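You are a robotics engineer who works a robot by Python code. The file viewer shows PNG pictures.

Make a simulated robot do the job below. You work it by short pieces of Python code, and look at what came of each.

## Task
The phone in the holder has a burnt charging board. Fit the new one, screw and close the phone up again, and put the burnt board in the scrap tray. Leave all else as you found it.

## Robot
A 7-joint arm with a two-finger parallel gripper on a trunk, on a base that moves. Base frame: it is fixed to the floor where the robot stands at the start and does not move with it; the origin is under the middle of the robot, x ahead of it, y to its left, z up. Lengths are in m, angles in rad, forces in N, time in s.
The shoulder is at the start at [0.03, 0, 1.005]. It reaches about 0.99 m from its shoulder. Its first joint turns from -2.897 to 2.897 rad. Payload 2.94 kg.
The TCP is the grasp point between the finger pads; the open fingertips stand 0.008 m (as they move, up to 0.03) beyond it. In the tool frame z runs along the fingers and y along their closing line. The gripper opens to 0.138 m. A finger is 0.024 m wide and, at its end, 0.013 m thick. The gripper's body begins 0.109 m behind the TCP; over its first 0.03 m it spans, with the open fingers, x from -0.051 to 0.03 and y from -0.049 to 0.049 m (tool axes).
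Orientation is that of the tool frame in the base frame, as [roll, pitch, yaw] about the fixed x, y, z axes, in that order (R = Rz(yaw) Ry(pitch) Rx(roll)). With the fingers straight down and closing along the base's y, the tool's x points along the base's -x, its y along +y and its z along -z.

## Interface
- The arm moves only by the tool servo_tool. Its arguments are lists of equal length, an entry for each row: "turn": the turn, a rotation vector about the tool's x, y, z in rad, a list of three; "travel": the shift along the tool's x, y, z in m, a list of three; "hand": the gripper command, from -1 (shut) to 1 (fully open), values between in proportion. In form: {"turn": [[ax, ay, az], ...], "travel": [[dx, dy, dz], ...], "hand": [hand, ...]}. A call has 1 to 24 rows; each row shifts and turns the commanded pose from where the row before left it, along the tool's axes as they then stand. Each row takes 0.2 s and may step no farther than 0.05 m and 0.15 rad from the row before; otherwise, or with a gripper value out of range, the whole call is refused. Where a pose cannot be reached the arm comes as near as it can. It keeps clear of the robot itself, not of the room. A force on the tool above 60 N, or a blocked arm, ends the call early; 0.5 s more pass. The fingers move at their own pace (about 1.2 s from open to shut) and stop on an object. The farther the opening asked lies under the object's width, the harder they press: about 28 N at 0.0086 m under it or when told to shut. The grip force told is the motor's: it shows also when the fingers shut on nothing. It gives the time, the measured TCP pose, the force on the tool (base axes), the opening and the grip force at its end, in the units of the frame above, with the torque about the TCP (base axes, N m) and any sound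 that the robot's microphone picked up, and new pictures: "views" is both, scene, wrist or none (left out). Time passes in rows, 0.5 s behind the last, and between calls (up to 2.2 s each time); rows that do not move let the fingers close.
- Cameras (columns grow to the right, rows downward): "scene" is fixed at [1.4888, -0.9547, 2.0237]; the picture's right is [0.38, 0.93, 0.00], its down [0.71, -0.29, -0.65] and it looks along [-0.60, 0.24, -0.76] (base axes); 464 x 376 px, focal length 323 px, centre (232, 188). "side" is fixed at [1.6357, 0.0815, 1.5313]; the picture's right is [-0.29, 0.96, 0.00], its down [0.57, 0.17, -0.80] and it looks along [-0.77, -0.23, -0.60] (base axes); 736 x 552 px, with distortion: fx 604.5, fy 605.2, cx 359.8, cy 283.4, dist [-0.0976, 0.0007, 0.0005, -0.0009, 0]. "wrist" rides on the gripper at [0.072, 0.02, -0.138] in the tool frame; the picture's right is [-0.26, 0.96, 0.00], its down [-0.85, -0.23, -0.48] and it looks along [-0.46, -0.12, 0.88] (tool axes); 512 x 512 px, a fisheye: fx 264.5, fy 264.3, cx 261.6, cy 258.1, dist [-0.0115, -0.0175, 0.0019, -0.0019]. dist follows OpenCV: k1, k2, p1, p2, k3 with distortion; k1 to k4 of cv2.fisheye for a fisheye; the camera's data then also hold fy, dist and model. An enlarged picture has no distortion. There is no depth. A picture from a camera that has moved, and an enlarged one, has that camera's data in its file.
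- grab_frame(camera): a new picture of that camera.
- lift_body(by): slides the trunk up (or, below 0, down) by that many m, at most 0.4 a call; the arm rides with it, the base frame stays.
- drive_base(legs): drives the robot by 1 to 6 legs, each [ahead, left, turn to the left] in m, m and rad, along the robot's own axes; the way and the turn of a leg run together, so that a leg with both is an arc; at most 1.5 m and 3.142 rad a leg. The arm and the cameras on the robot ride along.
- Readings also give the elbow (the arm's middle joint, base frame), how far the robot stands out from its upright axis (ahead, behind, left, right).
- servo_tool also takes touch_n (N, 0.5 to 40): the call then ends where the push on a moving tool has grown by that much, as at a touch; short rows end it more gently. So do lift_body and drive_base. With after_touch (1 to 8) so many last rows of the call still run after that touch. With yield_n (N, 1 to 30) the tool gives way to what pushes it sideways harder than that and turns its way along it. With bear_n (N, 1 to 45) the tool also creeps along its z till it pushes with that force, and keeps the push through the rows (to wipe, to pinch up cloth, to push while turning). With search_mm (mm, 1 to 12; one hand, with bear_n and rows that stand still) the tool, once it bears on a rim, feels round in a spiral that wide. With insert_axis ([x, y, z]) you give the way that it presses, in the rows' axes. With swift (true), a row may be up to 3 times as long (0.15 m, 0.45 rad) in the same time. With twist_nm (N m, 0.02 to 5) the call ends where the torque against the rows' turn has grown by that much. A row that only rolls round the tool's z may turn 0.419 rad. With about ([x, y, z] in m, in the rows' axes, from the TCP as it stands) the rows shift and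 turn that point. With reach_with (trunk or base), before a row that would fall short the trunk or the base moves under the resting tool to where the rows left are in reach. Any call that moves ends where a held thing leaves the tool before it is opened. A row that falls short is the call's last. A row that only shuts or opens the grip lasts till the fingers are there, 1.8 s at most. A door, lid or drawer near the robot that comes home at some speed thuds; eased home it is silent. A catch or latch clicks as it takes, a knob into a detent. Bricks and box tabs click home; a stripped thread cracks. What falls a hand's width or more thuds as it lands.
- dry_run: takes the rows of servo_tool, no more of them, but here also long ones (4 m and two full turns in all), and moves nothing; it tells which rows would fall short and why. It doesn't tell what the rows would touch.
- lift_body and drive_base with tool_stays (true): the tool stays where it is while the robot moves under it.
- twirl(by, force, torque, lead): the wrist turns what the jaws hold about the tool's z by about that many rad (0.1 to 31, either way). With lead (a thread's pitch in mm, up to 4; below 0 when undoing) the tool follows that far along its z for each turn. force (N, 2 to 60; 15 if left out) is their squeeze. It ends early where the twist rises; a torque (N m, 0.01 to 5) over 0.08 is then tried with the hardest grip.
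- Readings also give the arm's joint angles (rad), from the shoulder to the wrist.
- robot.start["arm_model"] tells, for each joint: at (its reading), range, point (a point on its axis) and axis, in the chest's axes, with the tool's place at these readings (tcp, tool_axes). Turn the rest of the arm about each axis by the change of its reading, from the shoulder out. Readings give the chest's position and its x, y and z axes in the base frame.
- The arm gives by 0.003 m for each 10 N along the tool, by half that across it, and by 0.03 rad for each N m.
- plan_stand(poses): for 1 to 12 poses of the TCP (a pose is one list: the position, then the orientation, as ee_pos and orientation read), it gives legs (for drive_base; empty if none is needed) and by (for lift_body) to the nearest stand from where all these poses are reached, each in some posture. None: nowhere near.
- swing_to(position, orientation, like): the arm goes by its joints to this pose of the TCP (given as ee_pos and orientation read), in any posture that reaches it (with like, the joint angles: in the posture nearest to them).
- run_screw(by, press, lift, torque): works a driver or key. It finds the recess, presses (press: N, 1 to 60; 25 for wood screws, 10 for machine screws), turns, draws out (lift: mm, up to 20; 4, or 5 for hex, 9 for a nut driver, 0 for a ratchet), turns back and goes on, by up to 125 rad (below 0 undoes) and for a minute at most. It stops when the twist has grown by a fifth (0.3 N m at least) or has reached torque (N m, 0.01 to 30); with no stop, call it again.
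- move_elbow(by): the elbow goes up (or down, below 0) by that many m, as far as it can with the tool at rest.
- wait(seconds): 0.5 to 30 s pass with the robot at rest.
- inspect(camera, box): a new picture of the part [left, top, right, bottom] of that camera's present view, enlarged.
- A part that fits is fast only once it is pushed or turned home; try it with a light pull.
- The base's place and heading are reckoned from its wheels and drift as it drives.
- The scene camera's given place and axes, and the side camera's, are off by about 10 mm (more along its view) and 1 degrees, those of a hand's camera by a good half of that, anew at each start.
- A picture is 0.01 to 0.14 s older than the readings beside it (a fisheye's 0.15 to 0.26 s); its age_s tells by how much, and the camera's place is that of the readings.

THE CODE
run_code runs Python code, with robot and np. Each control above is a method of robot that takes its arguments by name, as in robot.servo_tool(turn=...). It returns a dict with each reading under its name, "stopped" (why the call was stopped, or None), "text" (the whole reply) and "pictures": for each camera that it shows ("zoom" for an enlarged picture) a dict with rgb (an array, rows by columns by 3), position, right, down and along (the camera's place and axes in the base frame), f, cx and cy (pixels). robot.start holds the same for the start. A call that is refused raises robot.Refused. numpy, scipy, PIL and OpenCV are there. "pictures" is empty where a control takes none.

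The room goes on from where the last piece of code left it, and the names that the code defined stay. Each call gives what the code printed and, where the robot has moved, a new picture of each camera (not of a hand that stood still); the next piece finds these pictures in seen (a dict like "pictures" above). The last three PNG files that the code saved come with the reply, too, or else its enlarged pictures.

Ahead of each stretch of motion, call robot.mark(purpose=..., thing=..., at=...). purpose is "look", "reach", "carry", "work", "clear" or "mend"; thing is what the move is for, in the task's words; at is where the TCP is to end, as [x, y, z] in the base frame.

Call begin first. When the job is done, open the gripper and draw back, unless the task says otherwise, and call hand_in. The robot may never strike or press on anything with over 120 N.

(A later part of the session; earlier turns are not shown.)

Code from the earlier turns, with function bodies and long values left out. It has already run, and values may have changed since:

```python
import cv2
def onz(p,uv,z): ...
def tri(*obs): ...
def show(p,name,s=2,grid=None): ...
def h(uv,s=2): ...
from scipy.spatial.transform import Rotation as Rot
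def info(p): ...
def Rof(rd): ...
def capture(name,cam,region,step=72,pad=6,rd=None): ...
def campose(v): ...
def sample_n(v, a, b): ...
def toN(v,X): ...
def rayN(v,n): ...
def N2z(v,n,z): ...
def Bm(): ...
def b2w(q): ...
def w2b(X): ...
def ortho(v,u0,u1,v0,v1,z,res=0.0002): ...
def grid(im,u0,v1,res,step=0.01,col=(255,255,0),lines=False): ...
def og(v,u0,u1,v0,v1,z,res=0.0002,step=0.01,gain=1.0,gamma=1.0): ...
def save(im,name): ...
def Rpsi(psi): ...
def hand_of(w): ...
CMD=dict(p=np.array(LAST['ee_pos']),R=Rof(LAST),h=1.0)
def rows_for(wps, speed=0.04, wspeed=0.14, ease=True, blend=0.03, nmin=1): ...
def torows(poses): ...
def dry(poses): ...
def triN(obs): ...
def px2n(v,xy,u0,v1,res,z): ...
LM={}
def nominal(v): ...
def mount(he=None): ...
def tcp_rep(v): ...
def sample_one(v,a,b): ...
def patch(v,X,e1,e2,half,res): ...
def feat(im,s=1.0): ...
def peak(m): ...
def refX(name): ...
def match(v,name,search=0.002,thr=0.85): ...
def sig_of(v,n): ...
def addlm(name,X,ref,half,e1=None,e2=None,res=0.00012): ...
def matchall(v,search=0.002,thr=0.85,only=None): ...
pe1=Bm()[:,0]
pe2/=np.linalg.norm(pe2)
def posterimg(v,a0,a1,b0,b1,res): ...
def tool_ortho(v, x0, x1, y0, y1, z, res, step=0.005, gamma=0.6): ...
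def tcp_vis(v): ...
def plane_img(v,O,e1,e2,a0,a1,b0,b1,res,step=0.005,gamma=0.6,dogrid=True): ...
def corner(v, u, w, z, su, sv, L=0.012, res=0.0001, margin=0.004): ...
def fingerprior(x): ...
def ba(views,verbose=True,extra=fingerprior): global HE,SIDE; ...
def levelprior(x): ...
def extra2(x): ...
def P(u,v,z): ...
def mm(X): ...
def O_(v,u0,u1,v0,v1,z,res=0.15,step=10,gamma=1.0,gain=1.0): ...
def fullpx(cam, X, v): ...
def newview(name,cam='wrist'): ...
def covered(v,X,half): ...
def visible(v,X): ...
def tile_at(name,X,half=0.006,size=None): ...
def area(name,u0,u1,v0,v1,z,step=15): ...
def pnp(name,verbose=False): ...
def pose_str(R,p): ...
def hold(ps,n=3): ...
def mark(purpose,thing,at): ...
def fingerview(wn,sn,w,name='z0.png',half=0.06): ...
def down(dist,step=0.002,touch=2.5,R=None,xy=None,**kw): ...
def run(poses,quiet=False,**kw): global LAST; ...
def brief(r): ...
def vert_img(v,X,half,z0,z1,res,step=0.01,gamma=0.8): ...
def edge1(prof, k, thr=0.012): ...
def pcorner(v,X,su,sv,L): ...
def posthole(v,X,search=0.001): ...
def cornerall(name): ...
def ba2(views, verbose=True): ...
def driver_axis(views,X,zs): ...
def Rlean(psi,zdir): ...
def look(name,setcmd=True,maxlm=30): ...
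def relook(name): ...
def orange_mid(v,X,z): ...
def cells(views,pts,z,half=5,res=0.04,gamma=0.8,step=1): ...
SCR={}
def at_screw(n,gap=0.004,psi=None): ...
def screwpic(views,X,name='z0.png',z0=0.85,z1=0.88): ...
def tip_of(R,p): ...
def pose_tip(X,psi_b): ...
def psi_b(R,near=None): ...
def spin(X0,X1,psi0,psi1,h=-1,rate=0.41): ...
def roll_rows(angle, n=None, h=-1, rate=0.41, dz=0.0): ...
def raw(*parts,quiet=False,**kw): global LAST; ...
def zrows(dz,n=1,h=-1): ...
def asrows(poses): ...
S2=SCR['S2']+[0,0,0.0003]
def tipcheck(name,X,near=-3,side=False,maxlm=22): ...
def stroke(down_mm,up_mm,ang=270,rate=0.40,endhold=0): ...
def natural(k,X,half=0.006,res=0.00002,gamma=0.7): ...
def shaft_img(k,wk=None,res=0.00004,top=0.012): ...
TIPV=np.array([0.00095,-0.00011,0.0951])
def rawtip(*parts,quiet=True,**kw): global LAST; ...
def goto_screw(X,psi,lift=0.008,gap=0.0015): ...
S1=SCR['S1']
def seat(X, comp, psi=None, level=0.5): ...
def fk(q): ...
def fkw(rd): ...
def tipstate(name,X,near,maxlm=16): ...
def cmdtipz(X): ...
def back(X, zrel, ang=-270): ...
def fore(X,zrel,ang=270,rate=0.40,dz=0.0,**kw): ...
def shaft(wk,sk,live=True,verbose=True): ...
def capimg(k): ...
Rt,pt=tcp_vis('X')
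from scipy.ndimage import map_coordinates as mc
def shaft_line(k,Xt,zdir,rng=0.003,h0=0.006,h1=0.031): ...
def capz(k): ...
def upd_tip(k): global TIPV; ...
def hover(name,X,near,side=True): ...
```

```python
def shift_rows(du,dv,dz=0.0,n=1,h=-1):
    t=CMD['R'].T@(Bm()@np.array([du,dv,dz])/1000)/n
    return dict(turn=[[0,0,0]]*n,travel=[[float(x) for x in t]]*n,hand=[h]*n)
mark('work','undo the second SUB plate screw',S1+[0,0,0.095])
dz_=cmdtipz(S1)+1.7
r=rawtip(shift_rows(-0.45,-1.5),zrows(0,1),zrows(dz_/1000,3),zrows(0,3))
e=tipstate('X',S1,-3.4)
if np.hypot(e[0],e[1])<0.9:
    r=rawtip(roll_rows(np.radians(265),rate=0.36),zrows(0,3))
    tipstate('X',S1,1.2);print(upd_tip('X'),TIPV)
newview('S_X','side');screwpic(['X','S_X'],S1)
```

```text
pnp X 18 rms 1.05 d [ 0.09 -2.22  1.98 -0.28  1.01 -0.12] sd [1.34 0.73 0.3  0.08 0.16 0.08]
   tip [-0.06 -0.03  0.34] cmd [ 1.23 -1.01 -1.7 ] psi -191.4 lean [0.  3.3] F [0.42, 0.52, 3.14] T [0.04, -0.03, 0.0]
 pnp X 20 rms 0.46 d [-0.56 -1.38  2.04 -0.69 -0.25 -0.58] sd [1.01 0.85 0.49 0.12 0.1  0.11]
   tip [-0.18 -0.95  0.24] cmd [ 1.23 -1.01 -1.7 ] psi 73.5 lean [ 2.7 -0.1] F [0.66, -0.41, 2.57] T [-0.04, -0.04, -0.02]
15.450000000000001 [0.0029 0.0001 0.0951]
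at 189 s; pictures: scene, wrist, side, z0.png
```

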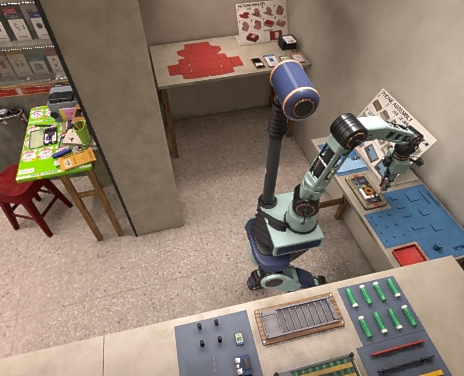

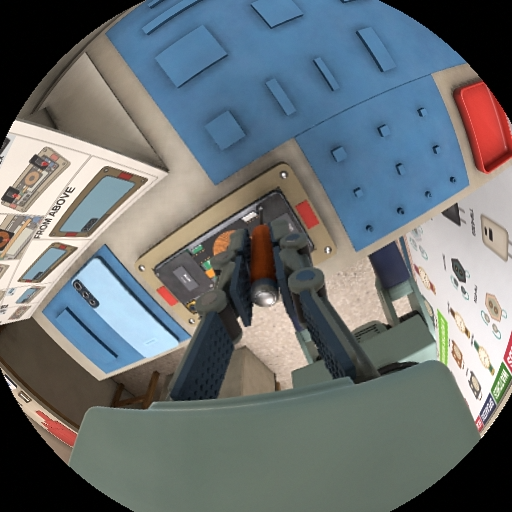

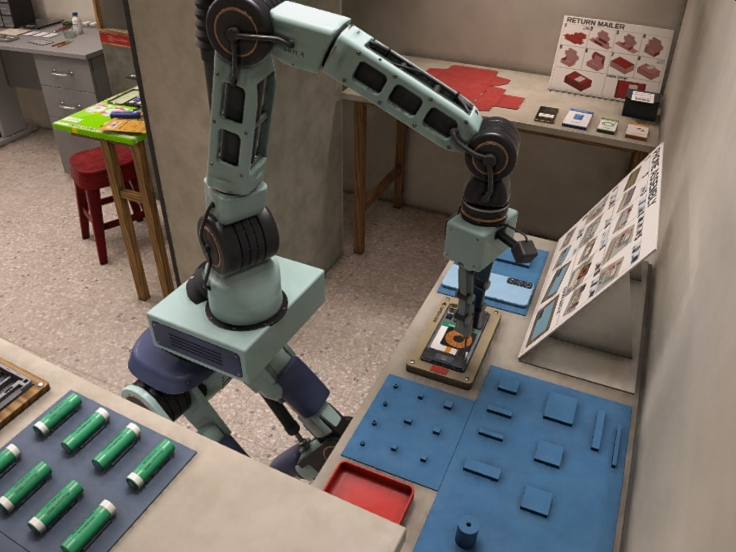

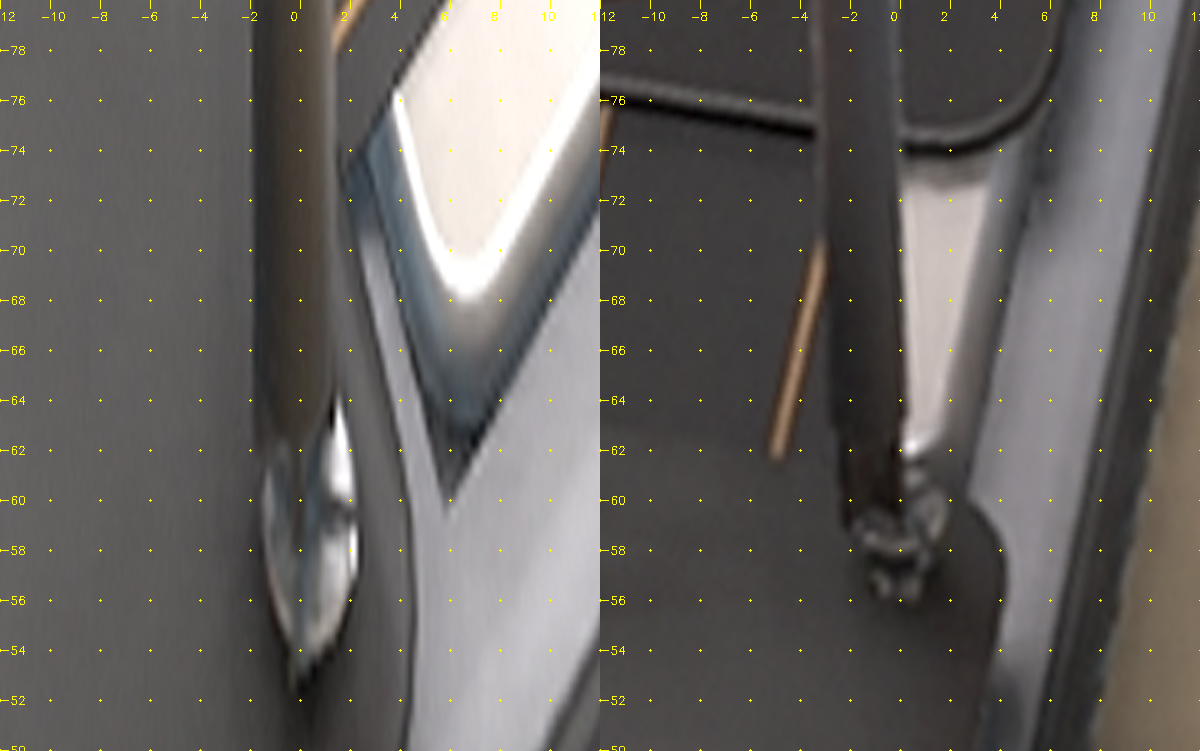

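```python
def transfer(X,psi1,gap=1.8,lift=9.0):
    # lift straight, then travel and swing the wrist together, then come down over X
    Rv,pv=tcp_vis('X');t0=tip_of(CMD['R'],CMD['p']);tv=tip_of(Rv,pv)
    psi0=psi_b(CMD['R'],0.8 if psi1<-1.5 else -3.2)
    zt=X[2]+lift/1000;a=np.r_[tv[:2],zt];d=X-a;d[2]=0
    n=int(np.ceil(abs(psi1-psi0)/0.40));w=np.sin(np.pi*(np.arange(n)+0.5)/n);w/=w.sum()
    up=zrows(-(zt-t0[2]),2);R=CMD['R'].copy();T=[];U=[]
    for i in range(n):
        T.append([float(x) for x in R.T@(d*w[i])]);U.append([0,0,-(psi1-psi0)/n]);R=R@Rot.from_rotvec(U[-1]).as_matrix()
    r=rawtip(up,zrows(0,1),dict(turn=U,travel=T,hand=[-1]*n),zrows((lift-gap)/1000,3),zrows(0,3))
    # bookkeeping: the aim now stands for the seen tip
    CMD['p']=CMD['p']+np.r_[(tv-t0)[:2],0]
    return r
M1=SCR['M1']
mark('carry','screwdriver to the MAIN plate screw',M1+[0,0,0.0969])
try:
    r=transfer(M1,np.radians(-176))
    e=hover('X',M1,-3.2);screwpic(['X','S_X'],M1)
except robot.Refused as ex: print('refused',ex)
```

```text
refused row 4 steps farther than a row can; nothing moved
at 189 s; pictures: scene, wrist, side
```

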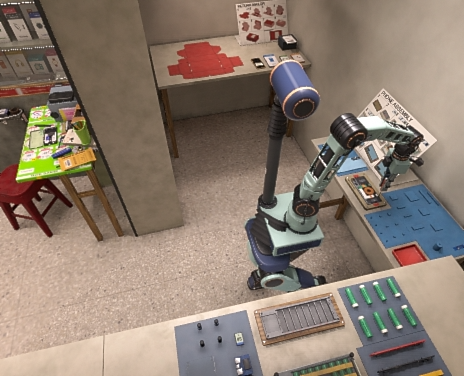

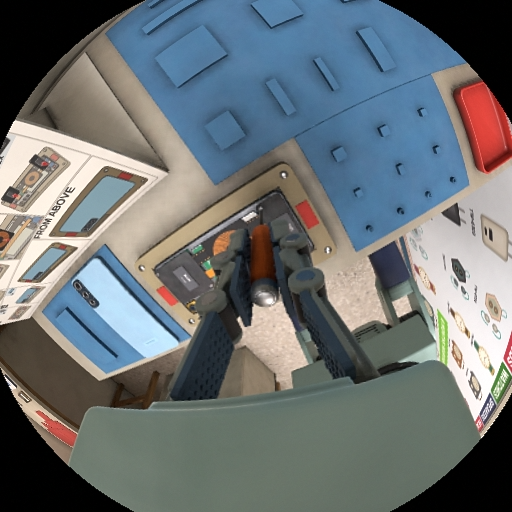

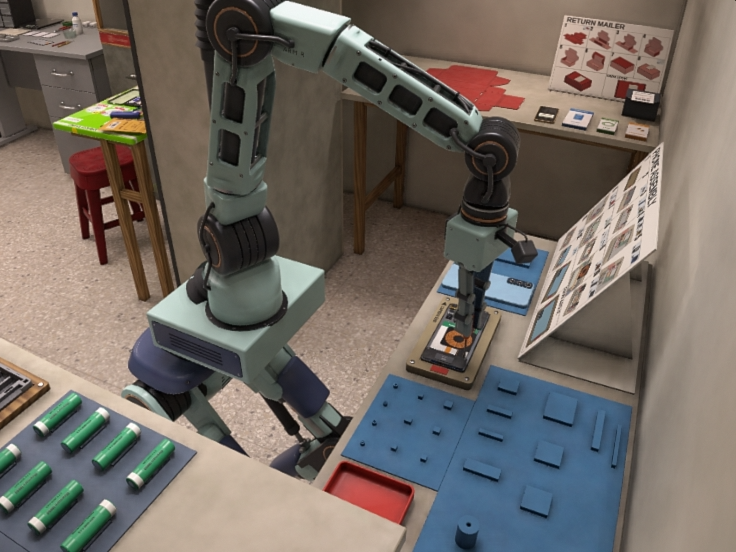

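```python
def transfer(X,psi1,gap=1.8,lift=9.0,n=6):
    Rv,pv=tcp_vis('X');t0=tip_of(CMD['R'],CMD['p']);tv=tip_of(Rv,pv)
    psi0=psi_b(CMD['R'],0.8 if psi1<-1.5 else -3.2)
    zt=X[2]+lift/1000;d=X-tv;d[2]=0
    w=np.sin(np.pi*(np.arange(n)+0.5)/n);w/=w.sum();st=np.sign(psi1-psi0)*min(0.145,abs(psi1-psi0)/n)
    up=zrows(-(zt-t0[2]),2);R=CMD['R'].copy();T=[];U=[]
    for i in range(n):
        T.append([float(x) for x in R.T@(d*w[i])]);U.append([0,0,-float(st)]);R=R@Rot.from_rotvec(U[-1]).as_matrix()
    rest=psi1-psi0-n*st
    parts=[up,dict(turn=U,travel=T,hand=[-1]*n)]+([roll_rows(rest)] if abs(rest)>1e-3 else [])+[zrows((lift-gap)/1000,3),zrows(0,3)]
    r=rawtip(*parts)
    CMD['p']=CMD['p']+np.r_[(tv-t0)[:2],0]
    return r
mark('carry','screwdriver to the MAIN plate screw',M1+[0,0,0.0969])
r=transfer(M1,np.radians(-176))
e=hover('X',M1,-3.2);screwpic(['X','S_X'],M1)
area('X',50,66,-38,38,858);area('S_X',50,66,-38,38,858)
save(np.hstack([natural(k,X,0.004) for k in['S_X'] for X in(S1,S2)]),'z1.png')
```

```text
pnp X 28 rms 0.65 d [-0.2  -2.47  1.75 -0.04  0.07  0.33] sd [0.57 0.51 0.27 0.06 0.07 0.06]
   tip [0.07 1.34 2.67] cmd [-0.02 -0.01  1.8 ] psi -176.0 lean [ 1.8 -0.2] F [-0.04, 0.35, -0.34] T [-0.02, 0.01, -0.02]
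   cap 15.35 TIPV x 2.79  true tip [0.14 1.35 2.67]
   shaft: tip in tool [ 3.1  -0.08 95.1 ] tilt [0.088 0.005] det 0.40 scores [2.136 2.028] offs [ 0.3  -0.18]
at 193 s; pictures: scene, wrist, side, z0.png, z1.png
```

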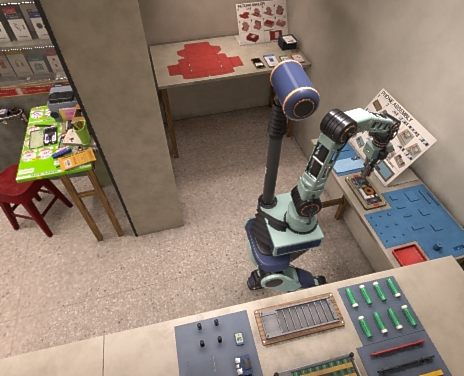

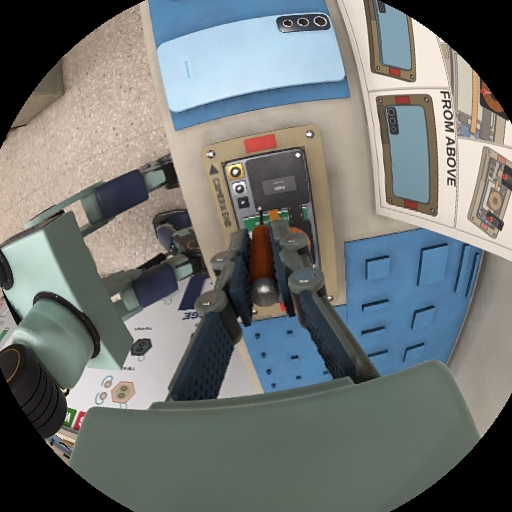

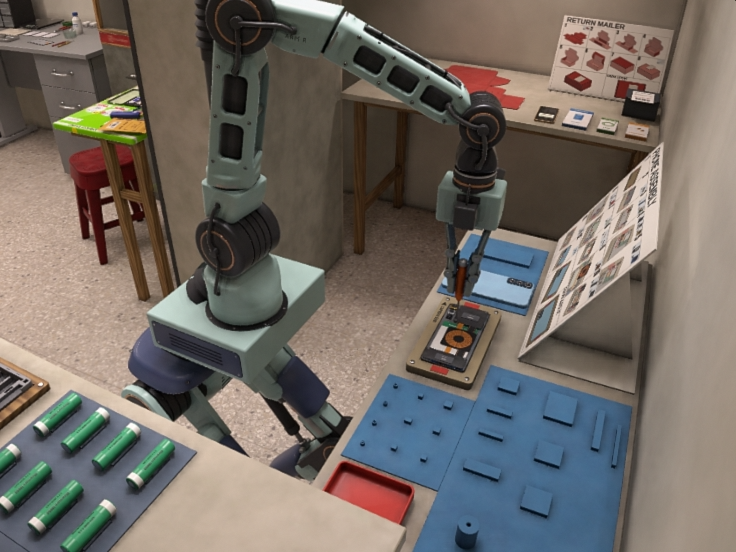

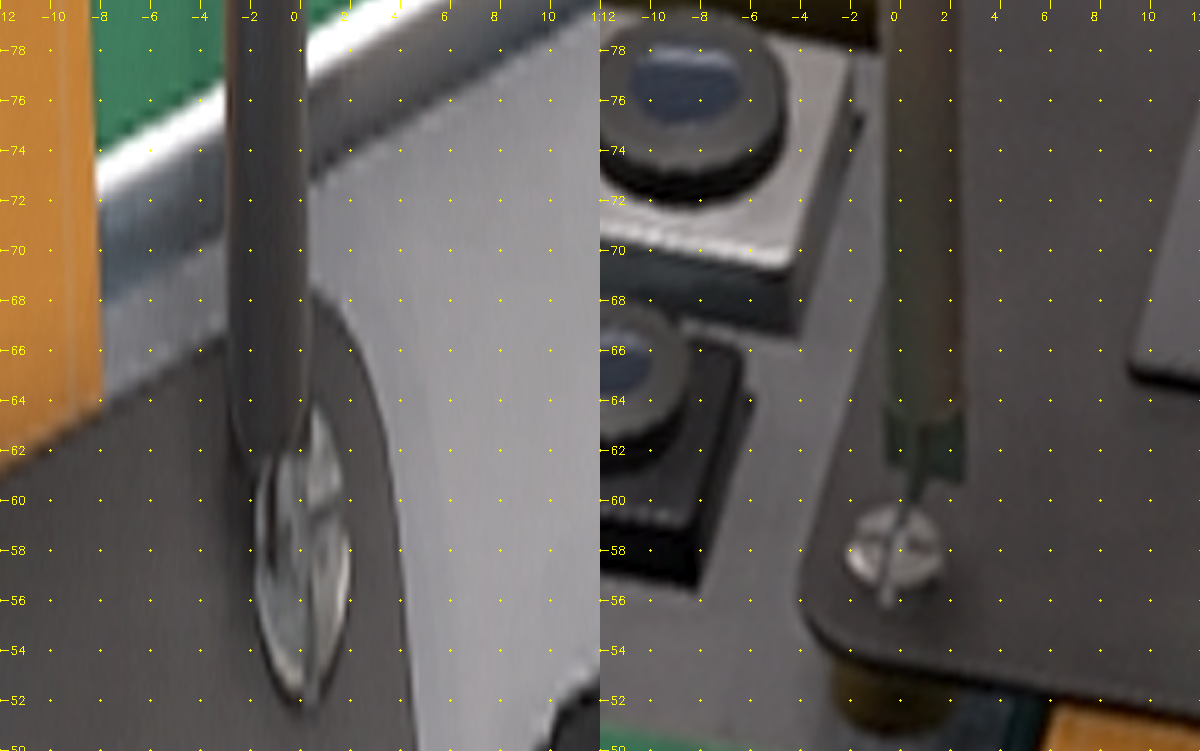

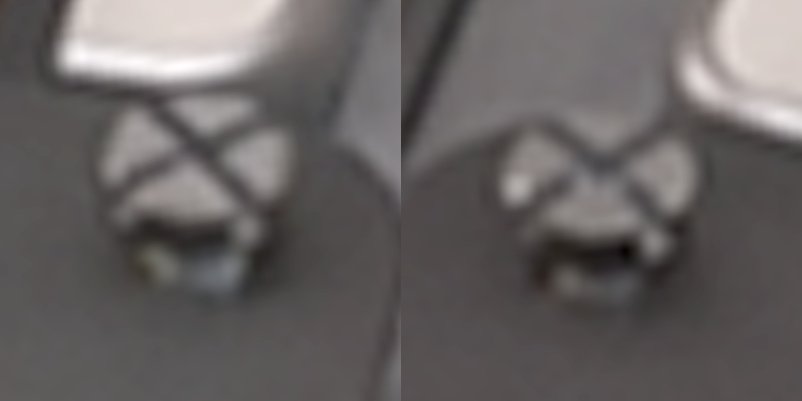

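```python
def land(X,e,aim,near=-3.2):
    r=rawtip(shift_rows(-e[0],-e[1]),zrows(0,1),zrows((cmdtipz(X)-aim)/1000,4),zrows(0,3))
    return tipstate('X',X,near)
mark('work','undo the MAIN plate screw',M1+[0,0,0.0935])
e=land(M1,[0.15,1.3],-3.8)
newview('S_X','side');screwpic(['X','S_X'],M1)
```

```text
pnp X 22 rms 0.75 d [-0.61 -1.95  1.92 -0.09  0.07 -0.17] sd [0.6  0.56 0.29 0.07 0.07 0.07]
   tip [-0.24 -0.07 -0.79] cmd [-0.07 -1.29 -3.8 ] psi -176.0 lean [-1.7  1.2] F [-0.61, -0.15, 5.32] T [0.02, 0.1, 0.03]
at 195 s; pictures: scene, wrist, side, z0.png
```

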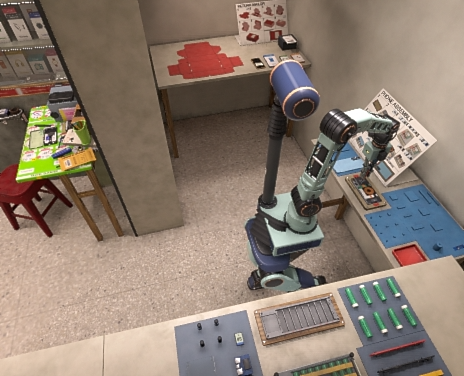

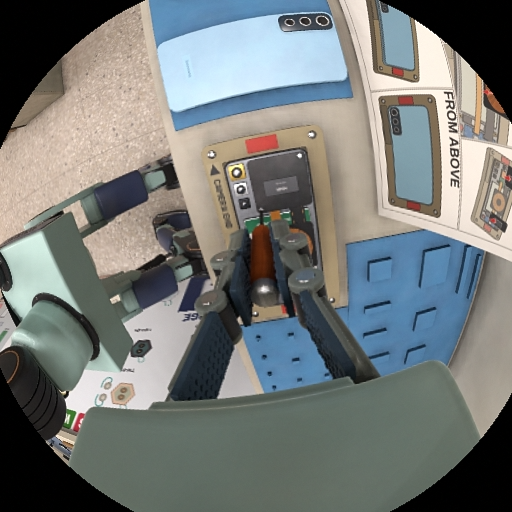

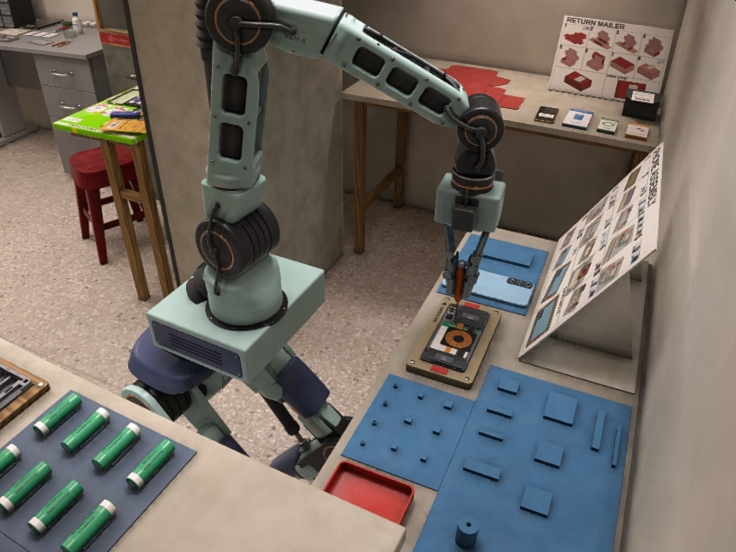

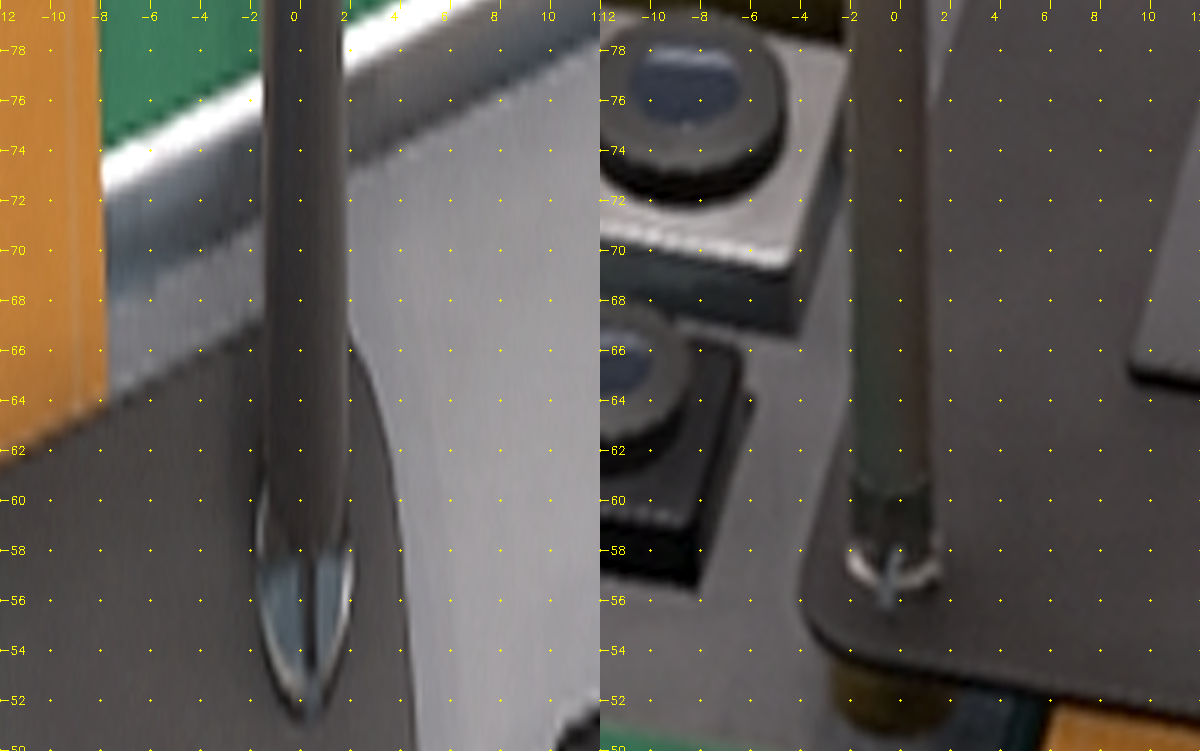

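```python
r=rawtip(roll_rows(np.radians(28),n=6),zrows(0,3),quiet=False,twist_nm=0.045)
e=tipstate('X',M1,-3.0);print(upd_tip('X'))
newview('S_X','side');screwpic(['X','S_X'],M1)
```

```text
t 197.0 b [-30.4 -11.7 953.5] F [-0.6, -0.8, 4.3] T [-0.06, 0.0, 0.02] w 0.0161 ff 27.7 q [0.084, 0.056, 0.445, 2.019, -0.026, 1.072, 1.344] chest z 1.004 stop 
    mean force : [-0.31, -0.41, 5.12]
 pnp X 17 rms 0.69 d [ 1.5  -0.55  0.53 -0.33  0.55 -0.72] sd [1.32 1.04 0.51 0.1  0.14 0.14]
   tip [-0.11 -0.28 -0.83] cmd [-0.07 -1.29 -3.8 ] psi -148.0 lean [0.9 2. ] F [-0.31, -0.41, 5.12] T [-0.06, 0.0, 0.02]
15.55
at 197 s; pictures: scene, wrist, side, z0.png
```

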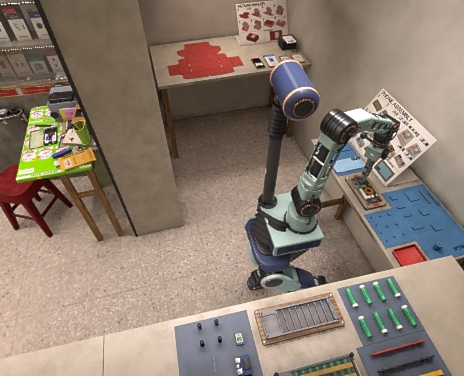

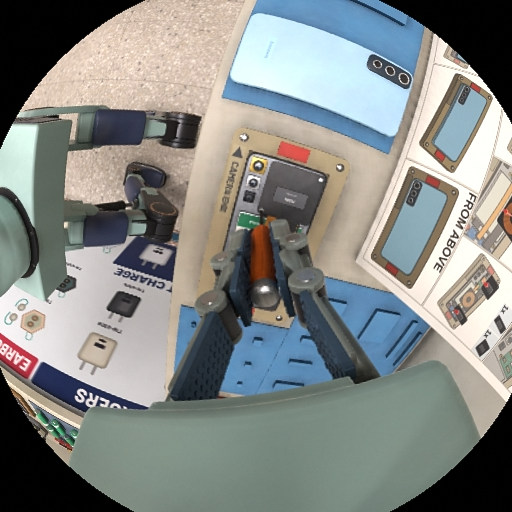

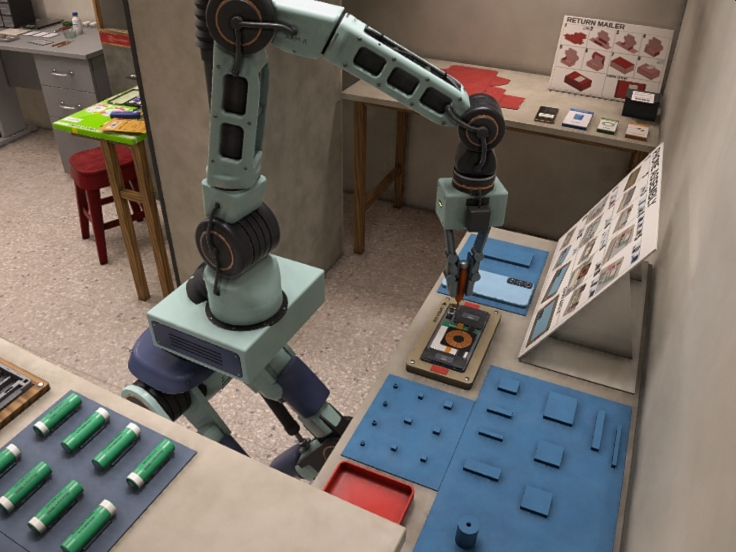

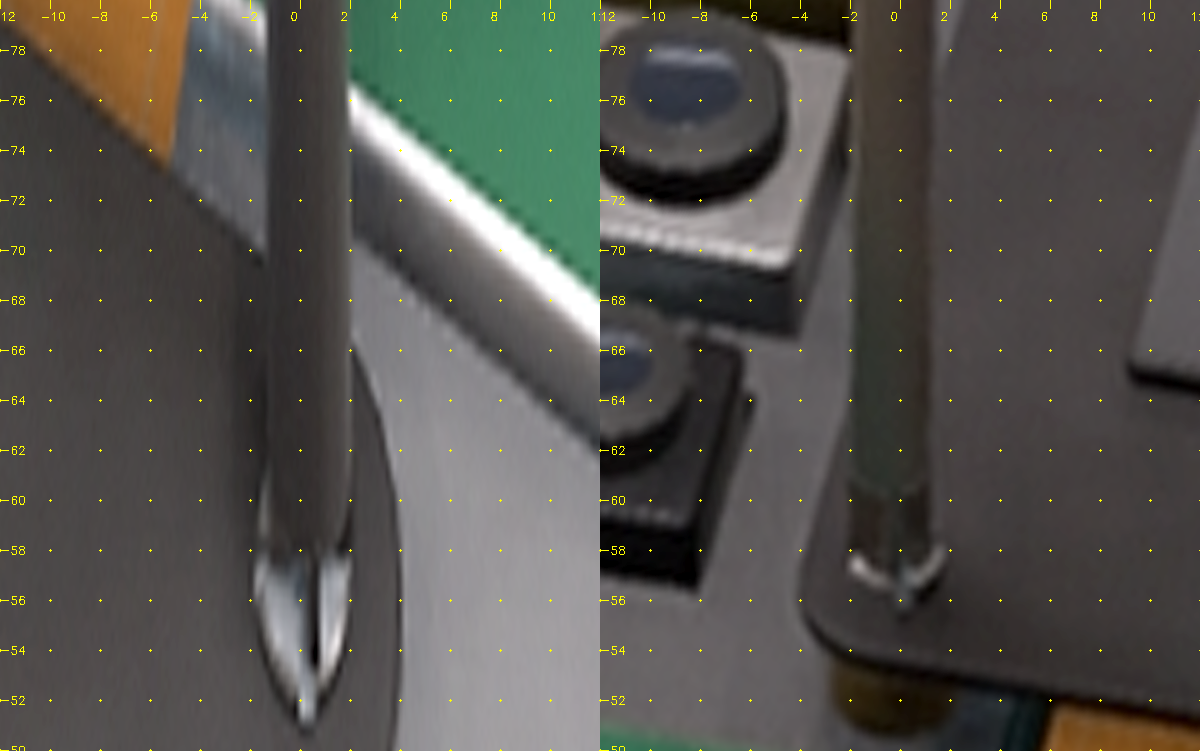

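```python
def undo_strokes(X,rise,n,comp=2.6,last_light=True,ff=0.5):
    for i in range(n):
        last=last_light and i==n-1
        rawtip(zrows((cmdtipz(X)-(rise+1.6))/1000,2),roll_rows(np.radians(-270)),zrows(0,3))
        e=hover('X',X,-3.4,side=False)
        if np.hypot(e[0],e[1])>3: print('too far off');return None
        aim=rise-0.7-(2.0 if last else comp)
        r=rawtip(shift_rows(-e[0],-e[1]),zrows((cmdtipz(X)-aim)/1000,3),zrows(0,1),roll_rows(np.radians(270),rate=0.40),zrows(0,3))
        if r['stopped']: return None
        rise+=0.26
        tipstate('X',X,1.2);c=upd_tip('X');Rt,pt=tcp_vis('X');print('   -> rise expected %.2f'%rise,'cap %.2f'%c,'true tip',np.round((tip_of(Rt,pt)-X)@Bm()*1000,2))
        if abs(TIPV[0])>0.0055: print('tilt large');return rise
    return rise
r=rawtip(roll_rows(np.radians(222),rate=0.38),zrows(0,3));tipstate('X',M1,1.2);print(upd_tip('X'))
rise=undo_strokes(M1,0.24,4)
newview('S_X','side');screwpic(['X','S_X'],M1)
```

```text
pnp X 19 rms 0.74 d [-0.55 -0.58  1.92 -0.4  -0.85 -0.17] sd [1.2  0.8  0.4  0.12 0.12 0.14]
   tip [ 0.07 -0.48 -0.56] cmd [-0.19 -1.36 -3.8 ] psi 73.8 lean [2.1 1.6] F [1.42, -0.81, 6.02] T [-0.04, -0.06, 0.0]
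15.5
 pnp X 22 rms 0.79 d [ 0.41 -2.65  5.6  -0.58 -0.82 -0.04] sd [0.62 0.67 0.28 0.08 0.08 0.07]
   tip [ 0.55 -1.3   3.5 ] cmd [-0.22 -1.41  1.84] psi -195.9 lean [ 1.9 -1.2] F [-0.23, -0.06, -0.06] T [0.0, 0.01, 0.02]
   cap 15.50 TIPV x 2.89  true tip [ 0.55 -1.3   3.5 ]
 pnp X 18 rms 0.69 d [-0.36 -0.81 -0.53 -0.36  0.55 -0.38] sd [1.24 0.84 0.46 0.13 0.12 0.15]
   tip [-0.56 -0.02 -0.21] cmd [-0.75 -0.1  -3.06] psi 74.0 lean [-1.8 -0.7] F [-0.35, -0.98, 3.73] T [-0.06, 0.0, 0.01]
   -> rise expected 0.50 cap 15.50 true tip [-0.56 -0.02 -0.21]
 pnp X 24 rms 0.74 d [-0.56 -2.53  5.03 -0.39  0.11  0.16] sd [0.6  0.66 0.27 0.08 0.07 0.07]
   tip [0.72 0.31 4.  ] cmd [-0.77 -0.11  2.1 ] psi -195.8 lean [ 3.3 -1.7] F [0.21, 0.24, -0.49] T [0.0, -0.02, 0.01]
   cap 15.50 TIPV x 2.89  true tip [0.72 0.31 4.  ]
 pnp X 20 rms 0.72 d [-1.35 -1.03  2.48 -1.38 -0.5  -0.46] sd [1.17 0.79 0.41 0.12 0.12 0.14]
   tip [-0.93 -1.49 -0.13] cmd [-1.47 -0.4  -2.8 ] psi 73.9 lean [ 4.2 -6.7] F [0.01, -1.46, 3.2] T [-0.17, 0.01, 0.02]
   -> rise expected 0.76 cap 15.25 true tip [-0.98 -1.66 -0.13]
 pnp X 24 rms 0.72 d [-0.88 -3.08  0.72  0.37 -0.34 -0.37] sd [0.61 0.66 0.27 0.08 0.07 0.07]
   tip [-2.12  0.42  4.2 ] cmd [-1.55 -0.59  2.36] psi -195.8 lean [-3.3 -1.1] F [-0.17, 0.05, -0.19] T [0.0, -0.01, -0.01]
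   cap 15.10 TIPV x 2.61  true tip [-2.02  0.39  4.2 ]
 pnp X 21 rms 0.78 d [ 1.43  5.96  4.76 -0.48  0.25  0.23] sd [1.13 0.77 0.4  0.12 0.11 0.14]
   tip [-0.06  0.12  0.26] cmd [ 0.59 -0.99 -2.54] psi 74.5 lean [-5.5  1.2] F [-1.0, -0.19, 3.14] T [-0.01, 0.07, 0.01]
   -> rise expected 1.02 cap 15.05 true tip [-0.07  0.09  0.26]
 pnp X 25 rms 0.76 d [ 0.77 -0.25  0.21  0.45 -0.21 -0.03] sd [0.6  0.65 0.27 0.08 0.07 0.07]
   tip [ 1.22 -0.16  3.99] cmd [ 0.56 -1.04  2.62] psi -196.1 lean [ 0.2 -0.5] F [-0.14, 0.24, -0.26] T [-0.03, -0.01, -0.01]
   cap 15.05 TIPV x 2.57  true tip [ 1.22 -0.16  3.99]
 pnp X 19 rms 0.57 d [ 0.48 -2.92  0.07  0.1  -0.42 -0.07] sd [1.17 0.81 0.42 0.12 0.12 0.14]
   tip [-0.18 -0.25  0.52] cmd [-0.64 -0.87 -1.68] psi 73.8 lean [ 1.5 -0.6] F [-0.25, -0.07, -0.35] T [-0.01, 0.02, -0.01]
   -> rise expected 1.28 cap 15.00 true tip [-0.19 -0.28  0.52]
at 231 s; pictures: scene, wrist, side, z0.png
```

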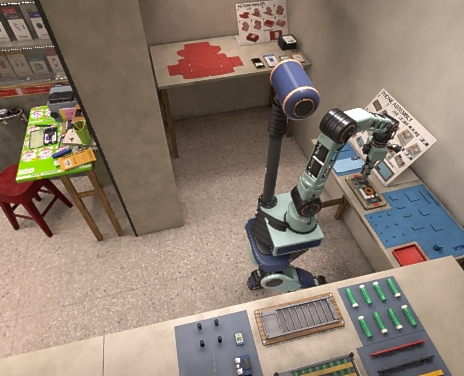

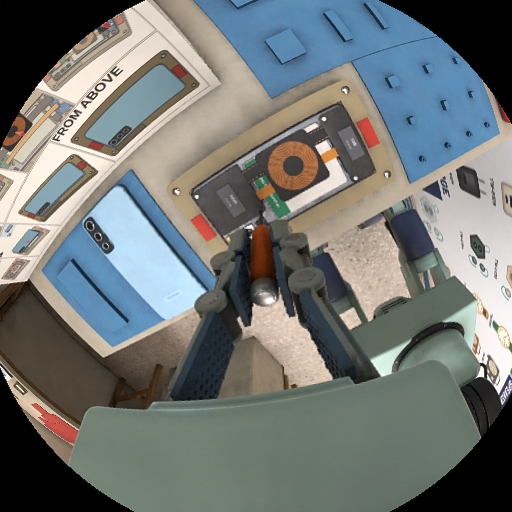

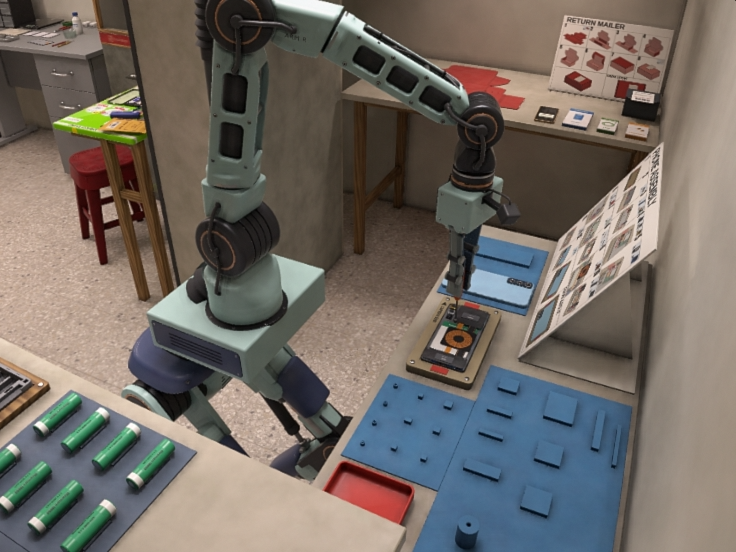

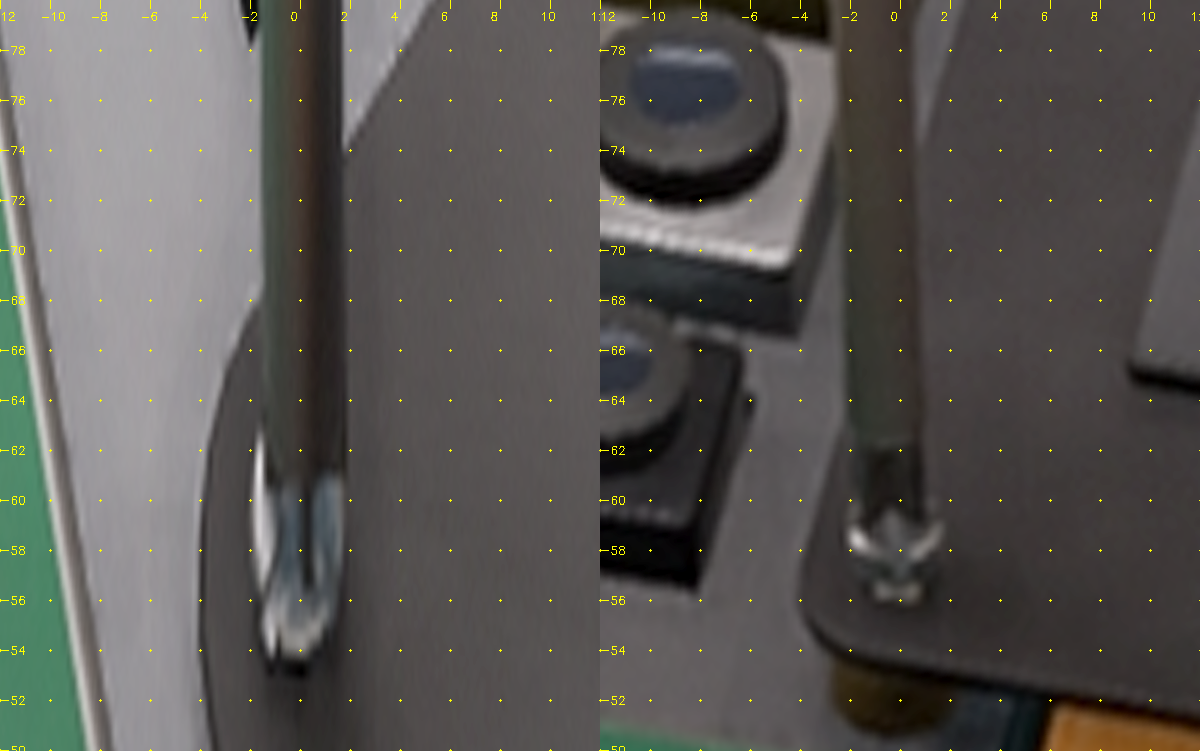

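```python
for X in(S1,SCR['S2'],M1):
    tile_at('X',X,0.008,size=30);tile_at('S_X',X,0.008)
pts=[mm(SCR[n])[:2] for n in('S1','S2','M1')]
save(cells(['X','S_X','S_M'],pts,859.4,half=4,res=0.025),'z0.png')
print([np.round((campose('X')[1]-SCR[n])@Bm()*1000) for n in('S1','S2','M1')])
```

```text
[array([-52.,  22., 233.]), array([-52.,  83., 233.]), array([ 39.,  65., 233.])]
at 231 s; pictures: z0.png
```

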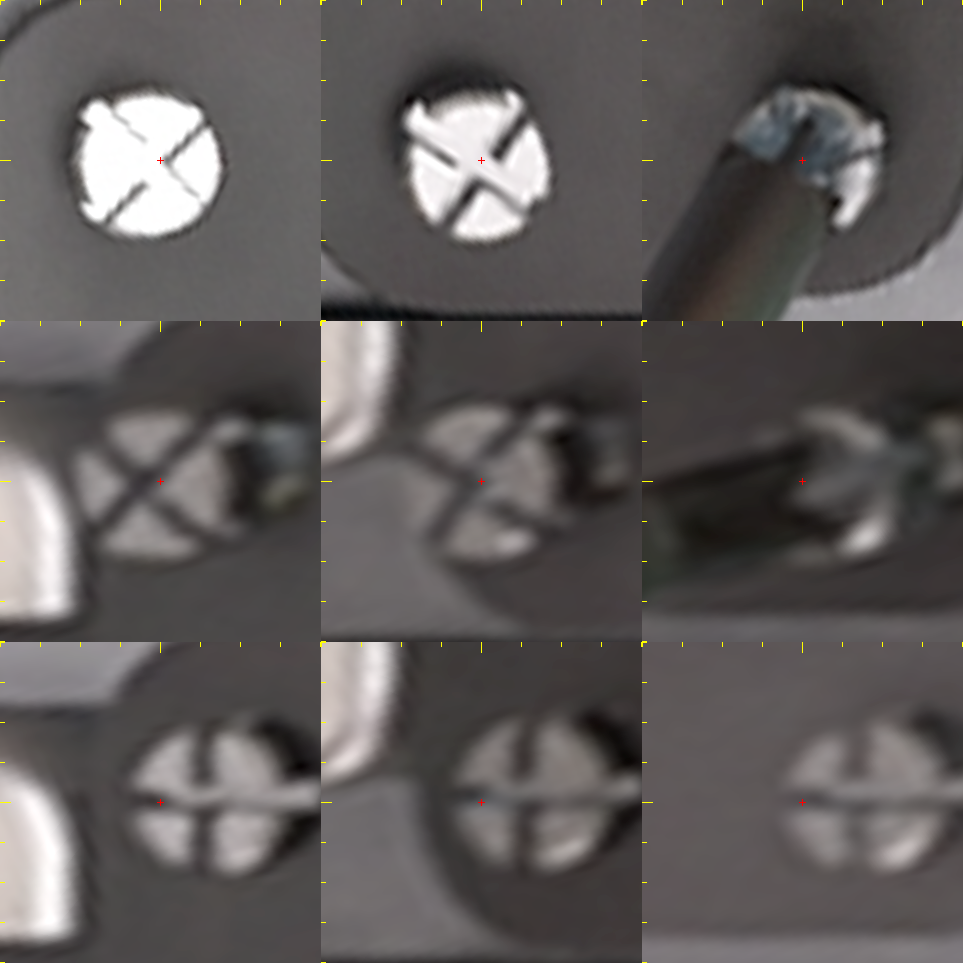

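```python
def undo_one(X,rise,name,press=1.3,ang=270):
    Rv,pv=tcp_vis('X');zt=(tip_of(Rv,pv)-X)[2]*1000
    rawtip(zrows(-(rise+3.6-cmdtipz(X)-1.2)/1000,2),roll_rows(np.radians(-270)),zrows(0,3))
    e=hover('X',X,-3.4,side=False)
    newview(name,'side');tile_at(name,X,0.008)
    if np.hypot(e[0],e[1])>3: print('too far off');return None
    r=rawtip(shift_rows(-e[0],-e[1]),zrows((e[2]-(rise-0.75)+press)/1000,3),zrows(0,1),roll_rows(np.radians(ang),rate=0.40),zrows(0,3))
    tipstate('X',X,1.2);c=upd_tip('X');Rt,pt=tcp_vis('X');e=(tip_of(Rt,pt)-X)@Bm()*1000;print('   -> cap %.2f'%c,'true tip',np.round(e,2))
    return e
mark('work','undo the MAIN plate screw',M1+[0,0,0.095])
e=undo_one(M1,1.02,'S_a')
newview('S_X','side');tile_at('S_X',M1,0.008)
save(cells(['S_M','S_a','S_X'],[mm(M1)[:2]],859.4,half=4,res=0.025).reshape(3,321,321,3).transpose(1,0,2,3).reshape(321,963,3),'z0.png')
Xi=LM['po20']['X']
tile_at('X',Xi,0.012)
save(np.hstack([patch(k,Xi,pe1,pe2,0.011,0.00005) for k in['B','H','I','X']]),'z1.png')
```

```text
pnp X 24 rms 0.71 d [-0.66 -1.79  1.12  0.44  0.19  0.7 ] sd [0.61 0.66 0.27 0.08 0.08 0.07]
   tip [0.18 0.47 6.27] cmd [-0.67 -0.91  3.42] psi -195.9 lean [0.6 1.5] F [0.33, 0.26, -0.28] T [-0.04, -0.03, 0.01]
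   cap 15.00 TIPV x 2.54  true tip [0.18 0.47 6.27]
 pnp X 19 rms 0.73 d [-0.94 -0.67  0.61 -0.68 -0.4   0.24] sd [1.19 0.82 0.42 0.12 0.12 0.14]
   tip [-0.67 -0.11  0.42] cmd [-0.83 -1.37 -3.88] psi 73.7 lean [1.7 0.4] F [0.11, -1.03, 5.23] T [-0.08, -0.02, -0.02]
   -> cap 15.05 true tip [-0.66 -0.07  0.42]
at 238 s; pictures: scene, wrist, side, z0.png, z1.png
```

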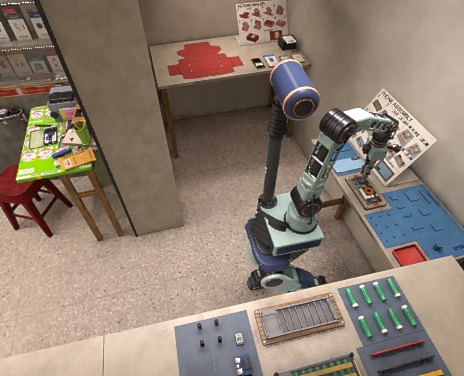

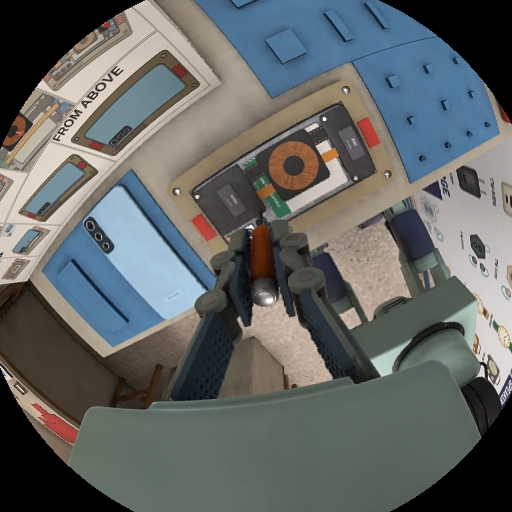

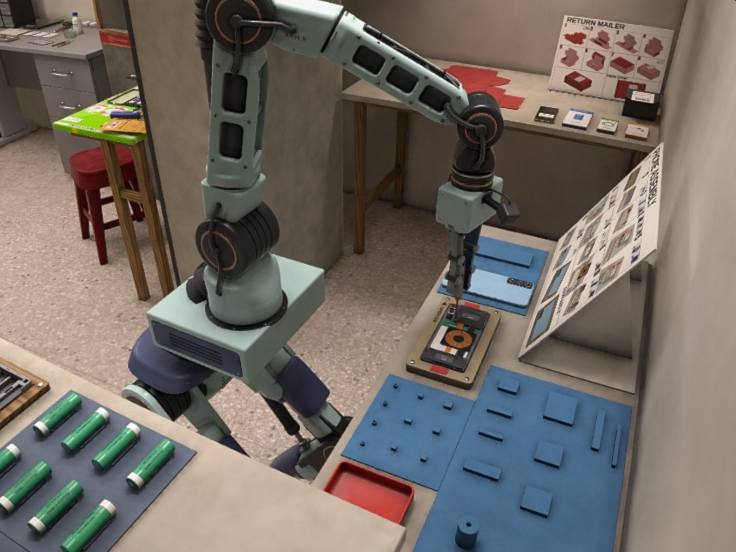

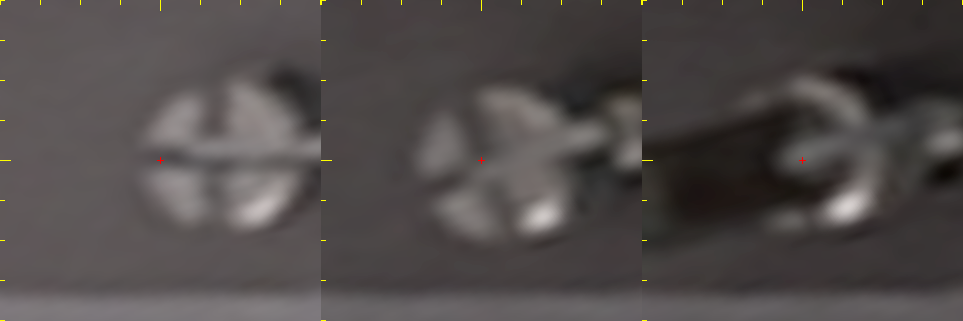

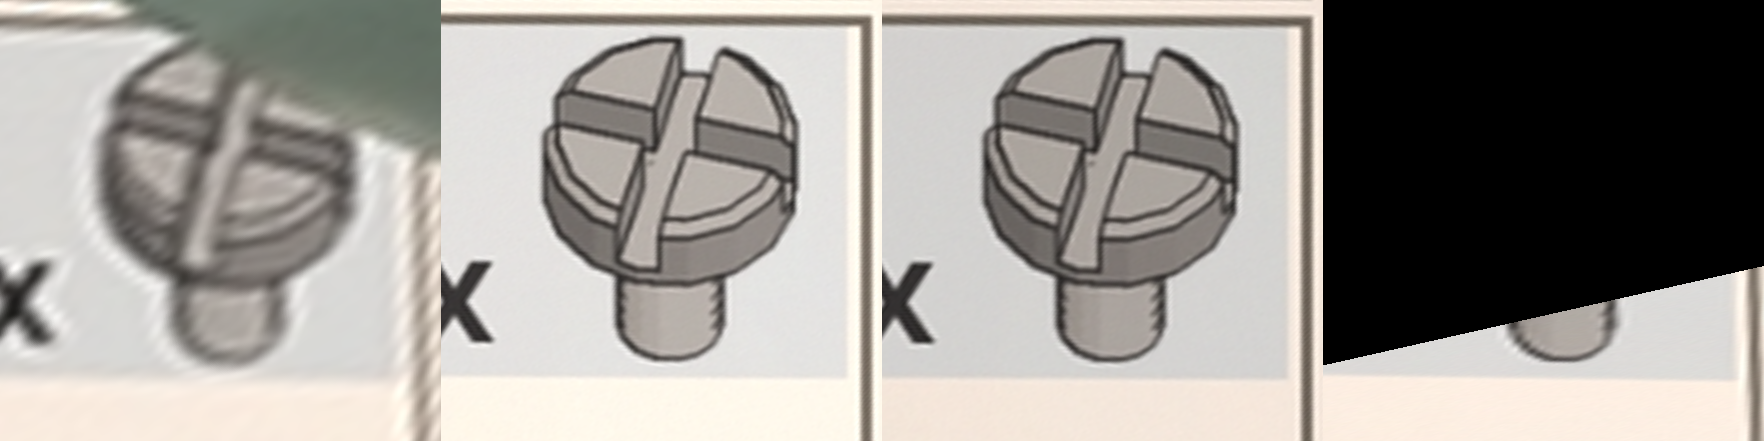

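```python
def to_hover(X,up,name,ang=-270):
    rawtip(zrows(-up/1000,2),roll_rows(np.radians(ang)),zrows(0,3))
    e=hover('X',X,-3.4 if ang<0 else 1.0,side=False)
    newview(name,'side');tile_at(name,X,0.008);tile_at('X',X,0.008)
    return e
def strip(views,X,z,half=4,res=0.025): return np.hstack([cells([k],[mm(X)[:2]],z,half=half,res=res) for k in views])
e=to_hover(M1,5.0,'S_b')
save(strip(['S_M','S_a','S_b','X'],M1,859.4),'z0.png')
```

```text
pnp X 25 rms 0.75 d [-1.54 -1.81  2.2  -0.1  -0.15 -0.49] sd [0.61 0.65 0.27 0.08 0.07 0.07]
   tip [ 0.06 -0.3   2.42] cmd [-0.84 -1.35  1.12] psi -195.8 lean [-2.1 -1.9] F [0.18, -0.17, 0.03] T [-0.01, -0.01, 0.02]
   cap 15.05 TIPV x 2.57  true tip [ 0.06 -0.3   2.42]
at 242 s; pictures: scene, wrist, side, z0.png
```

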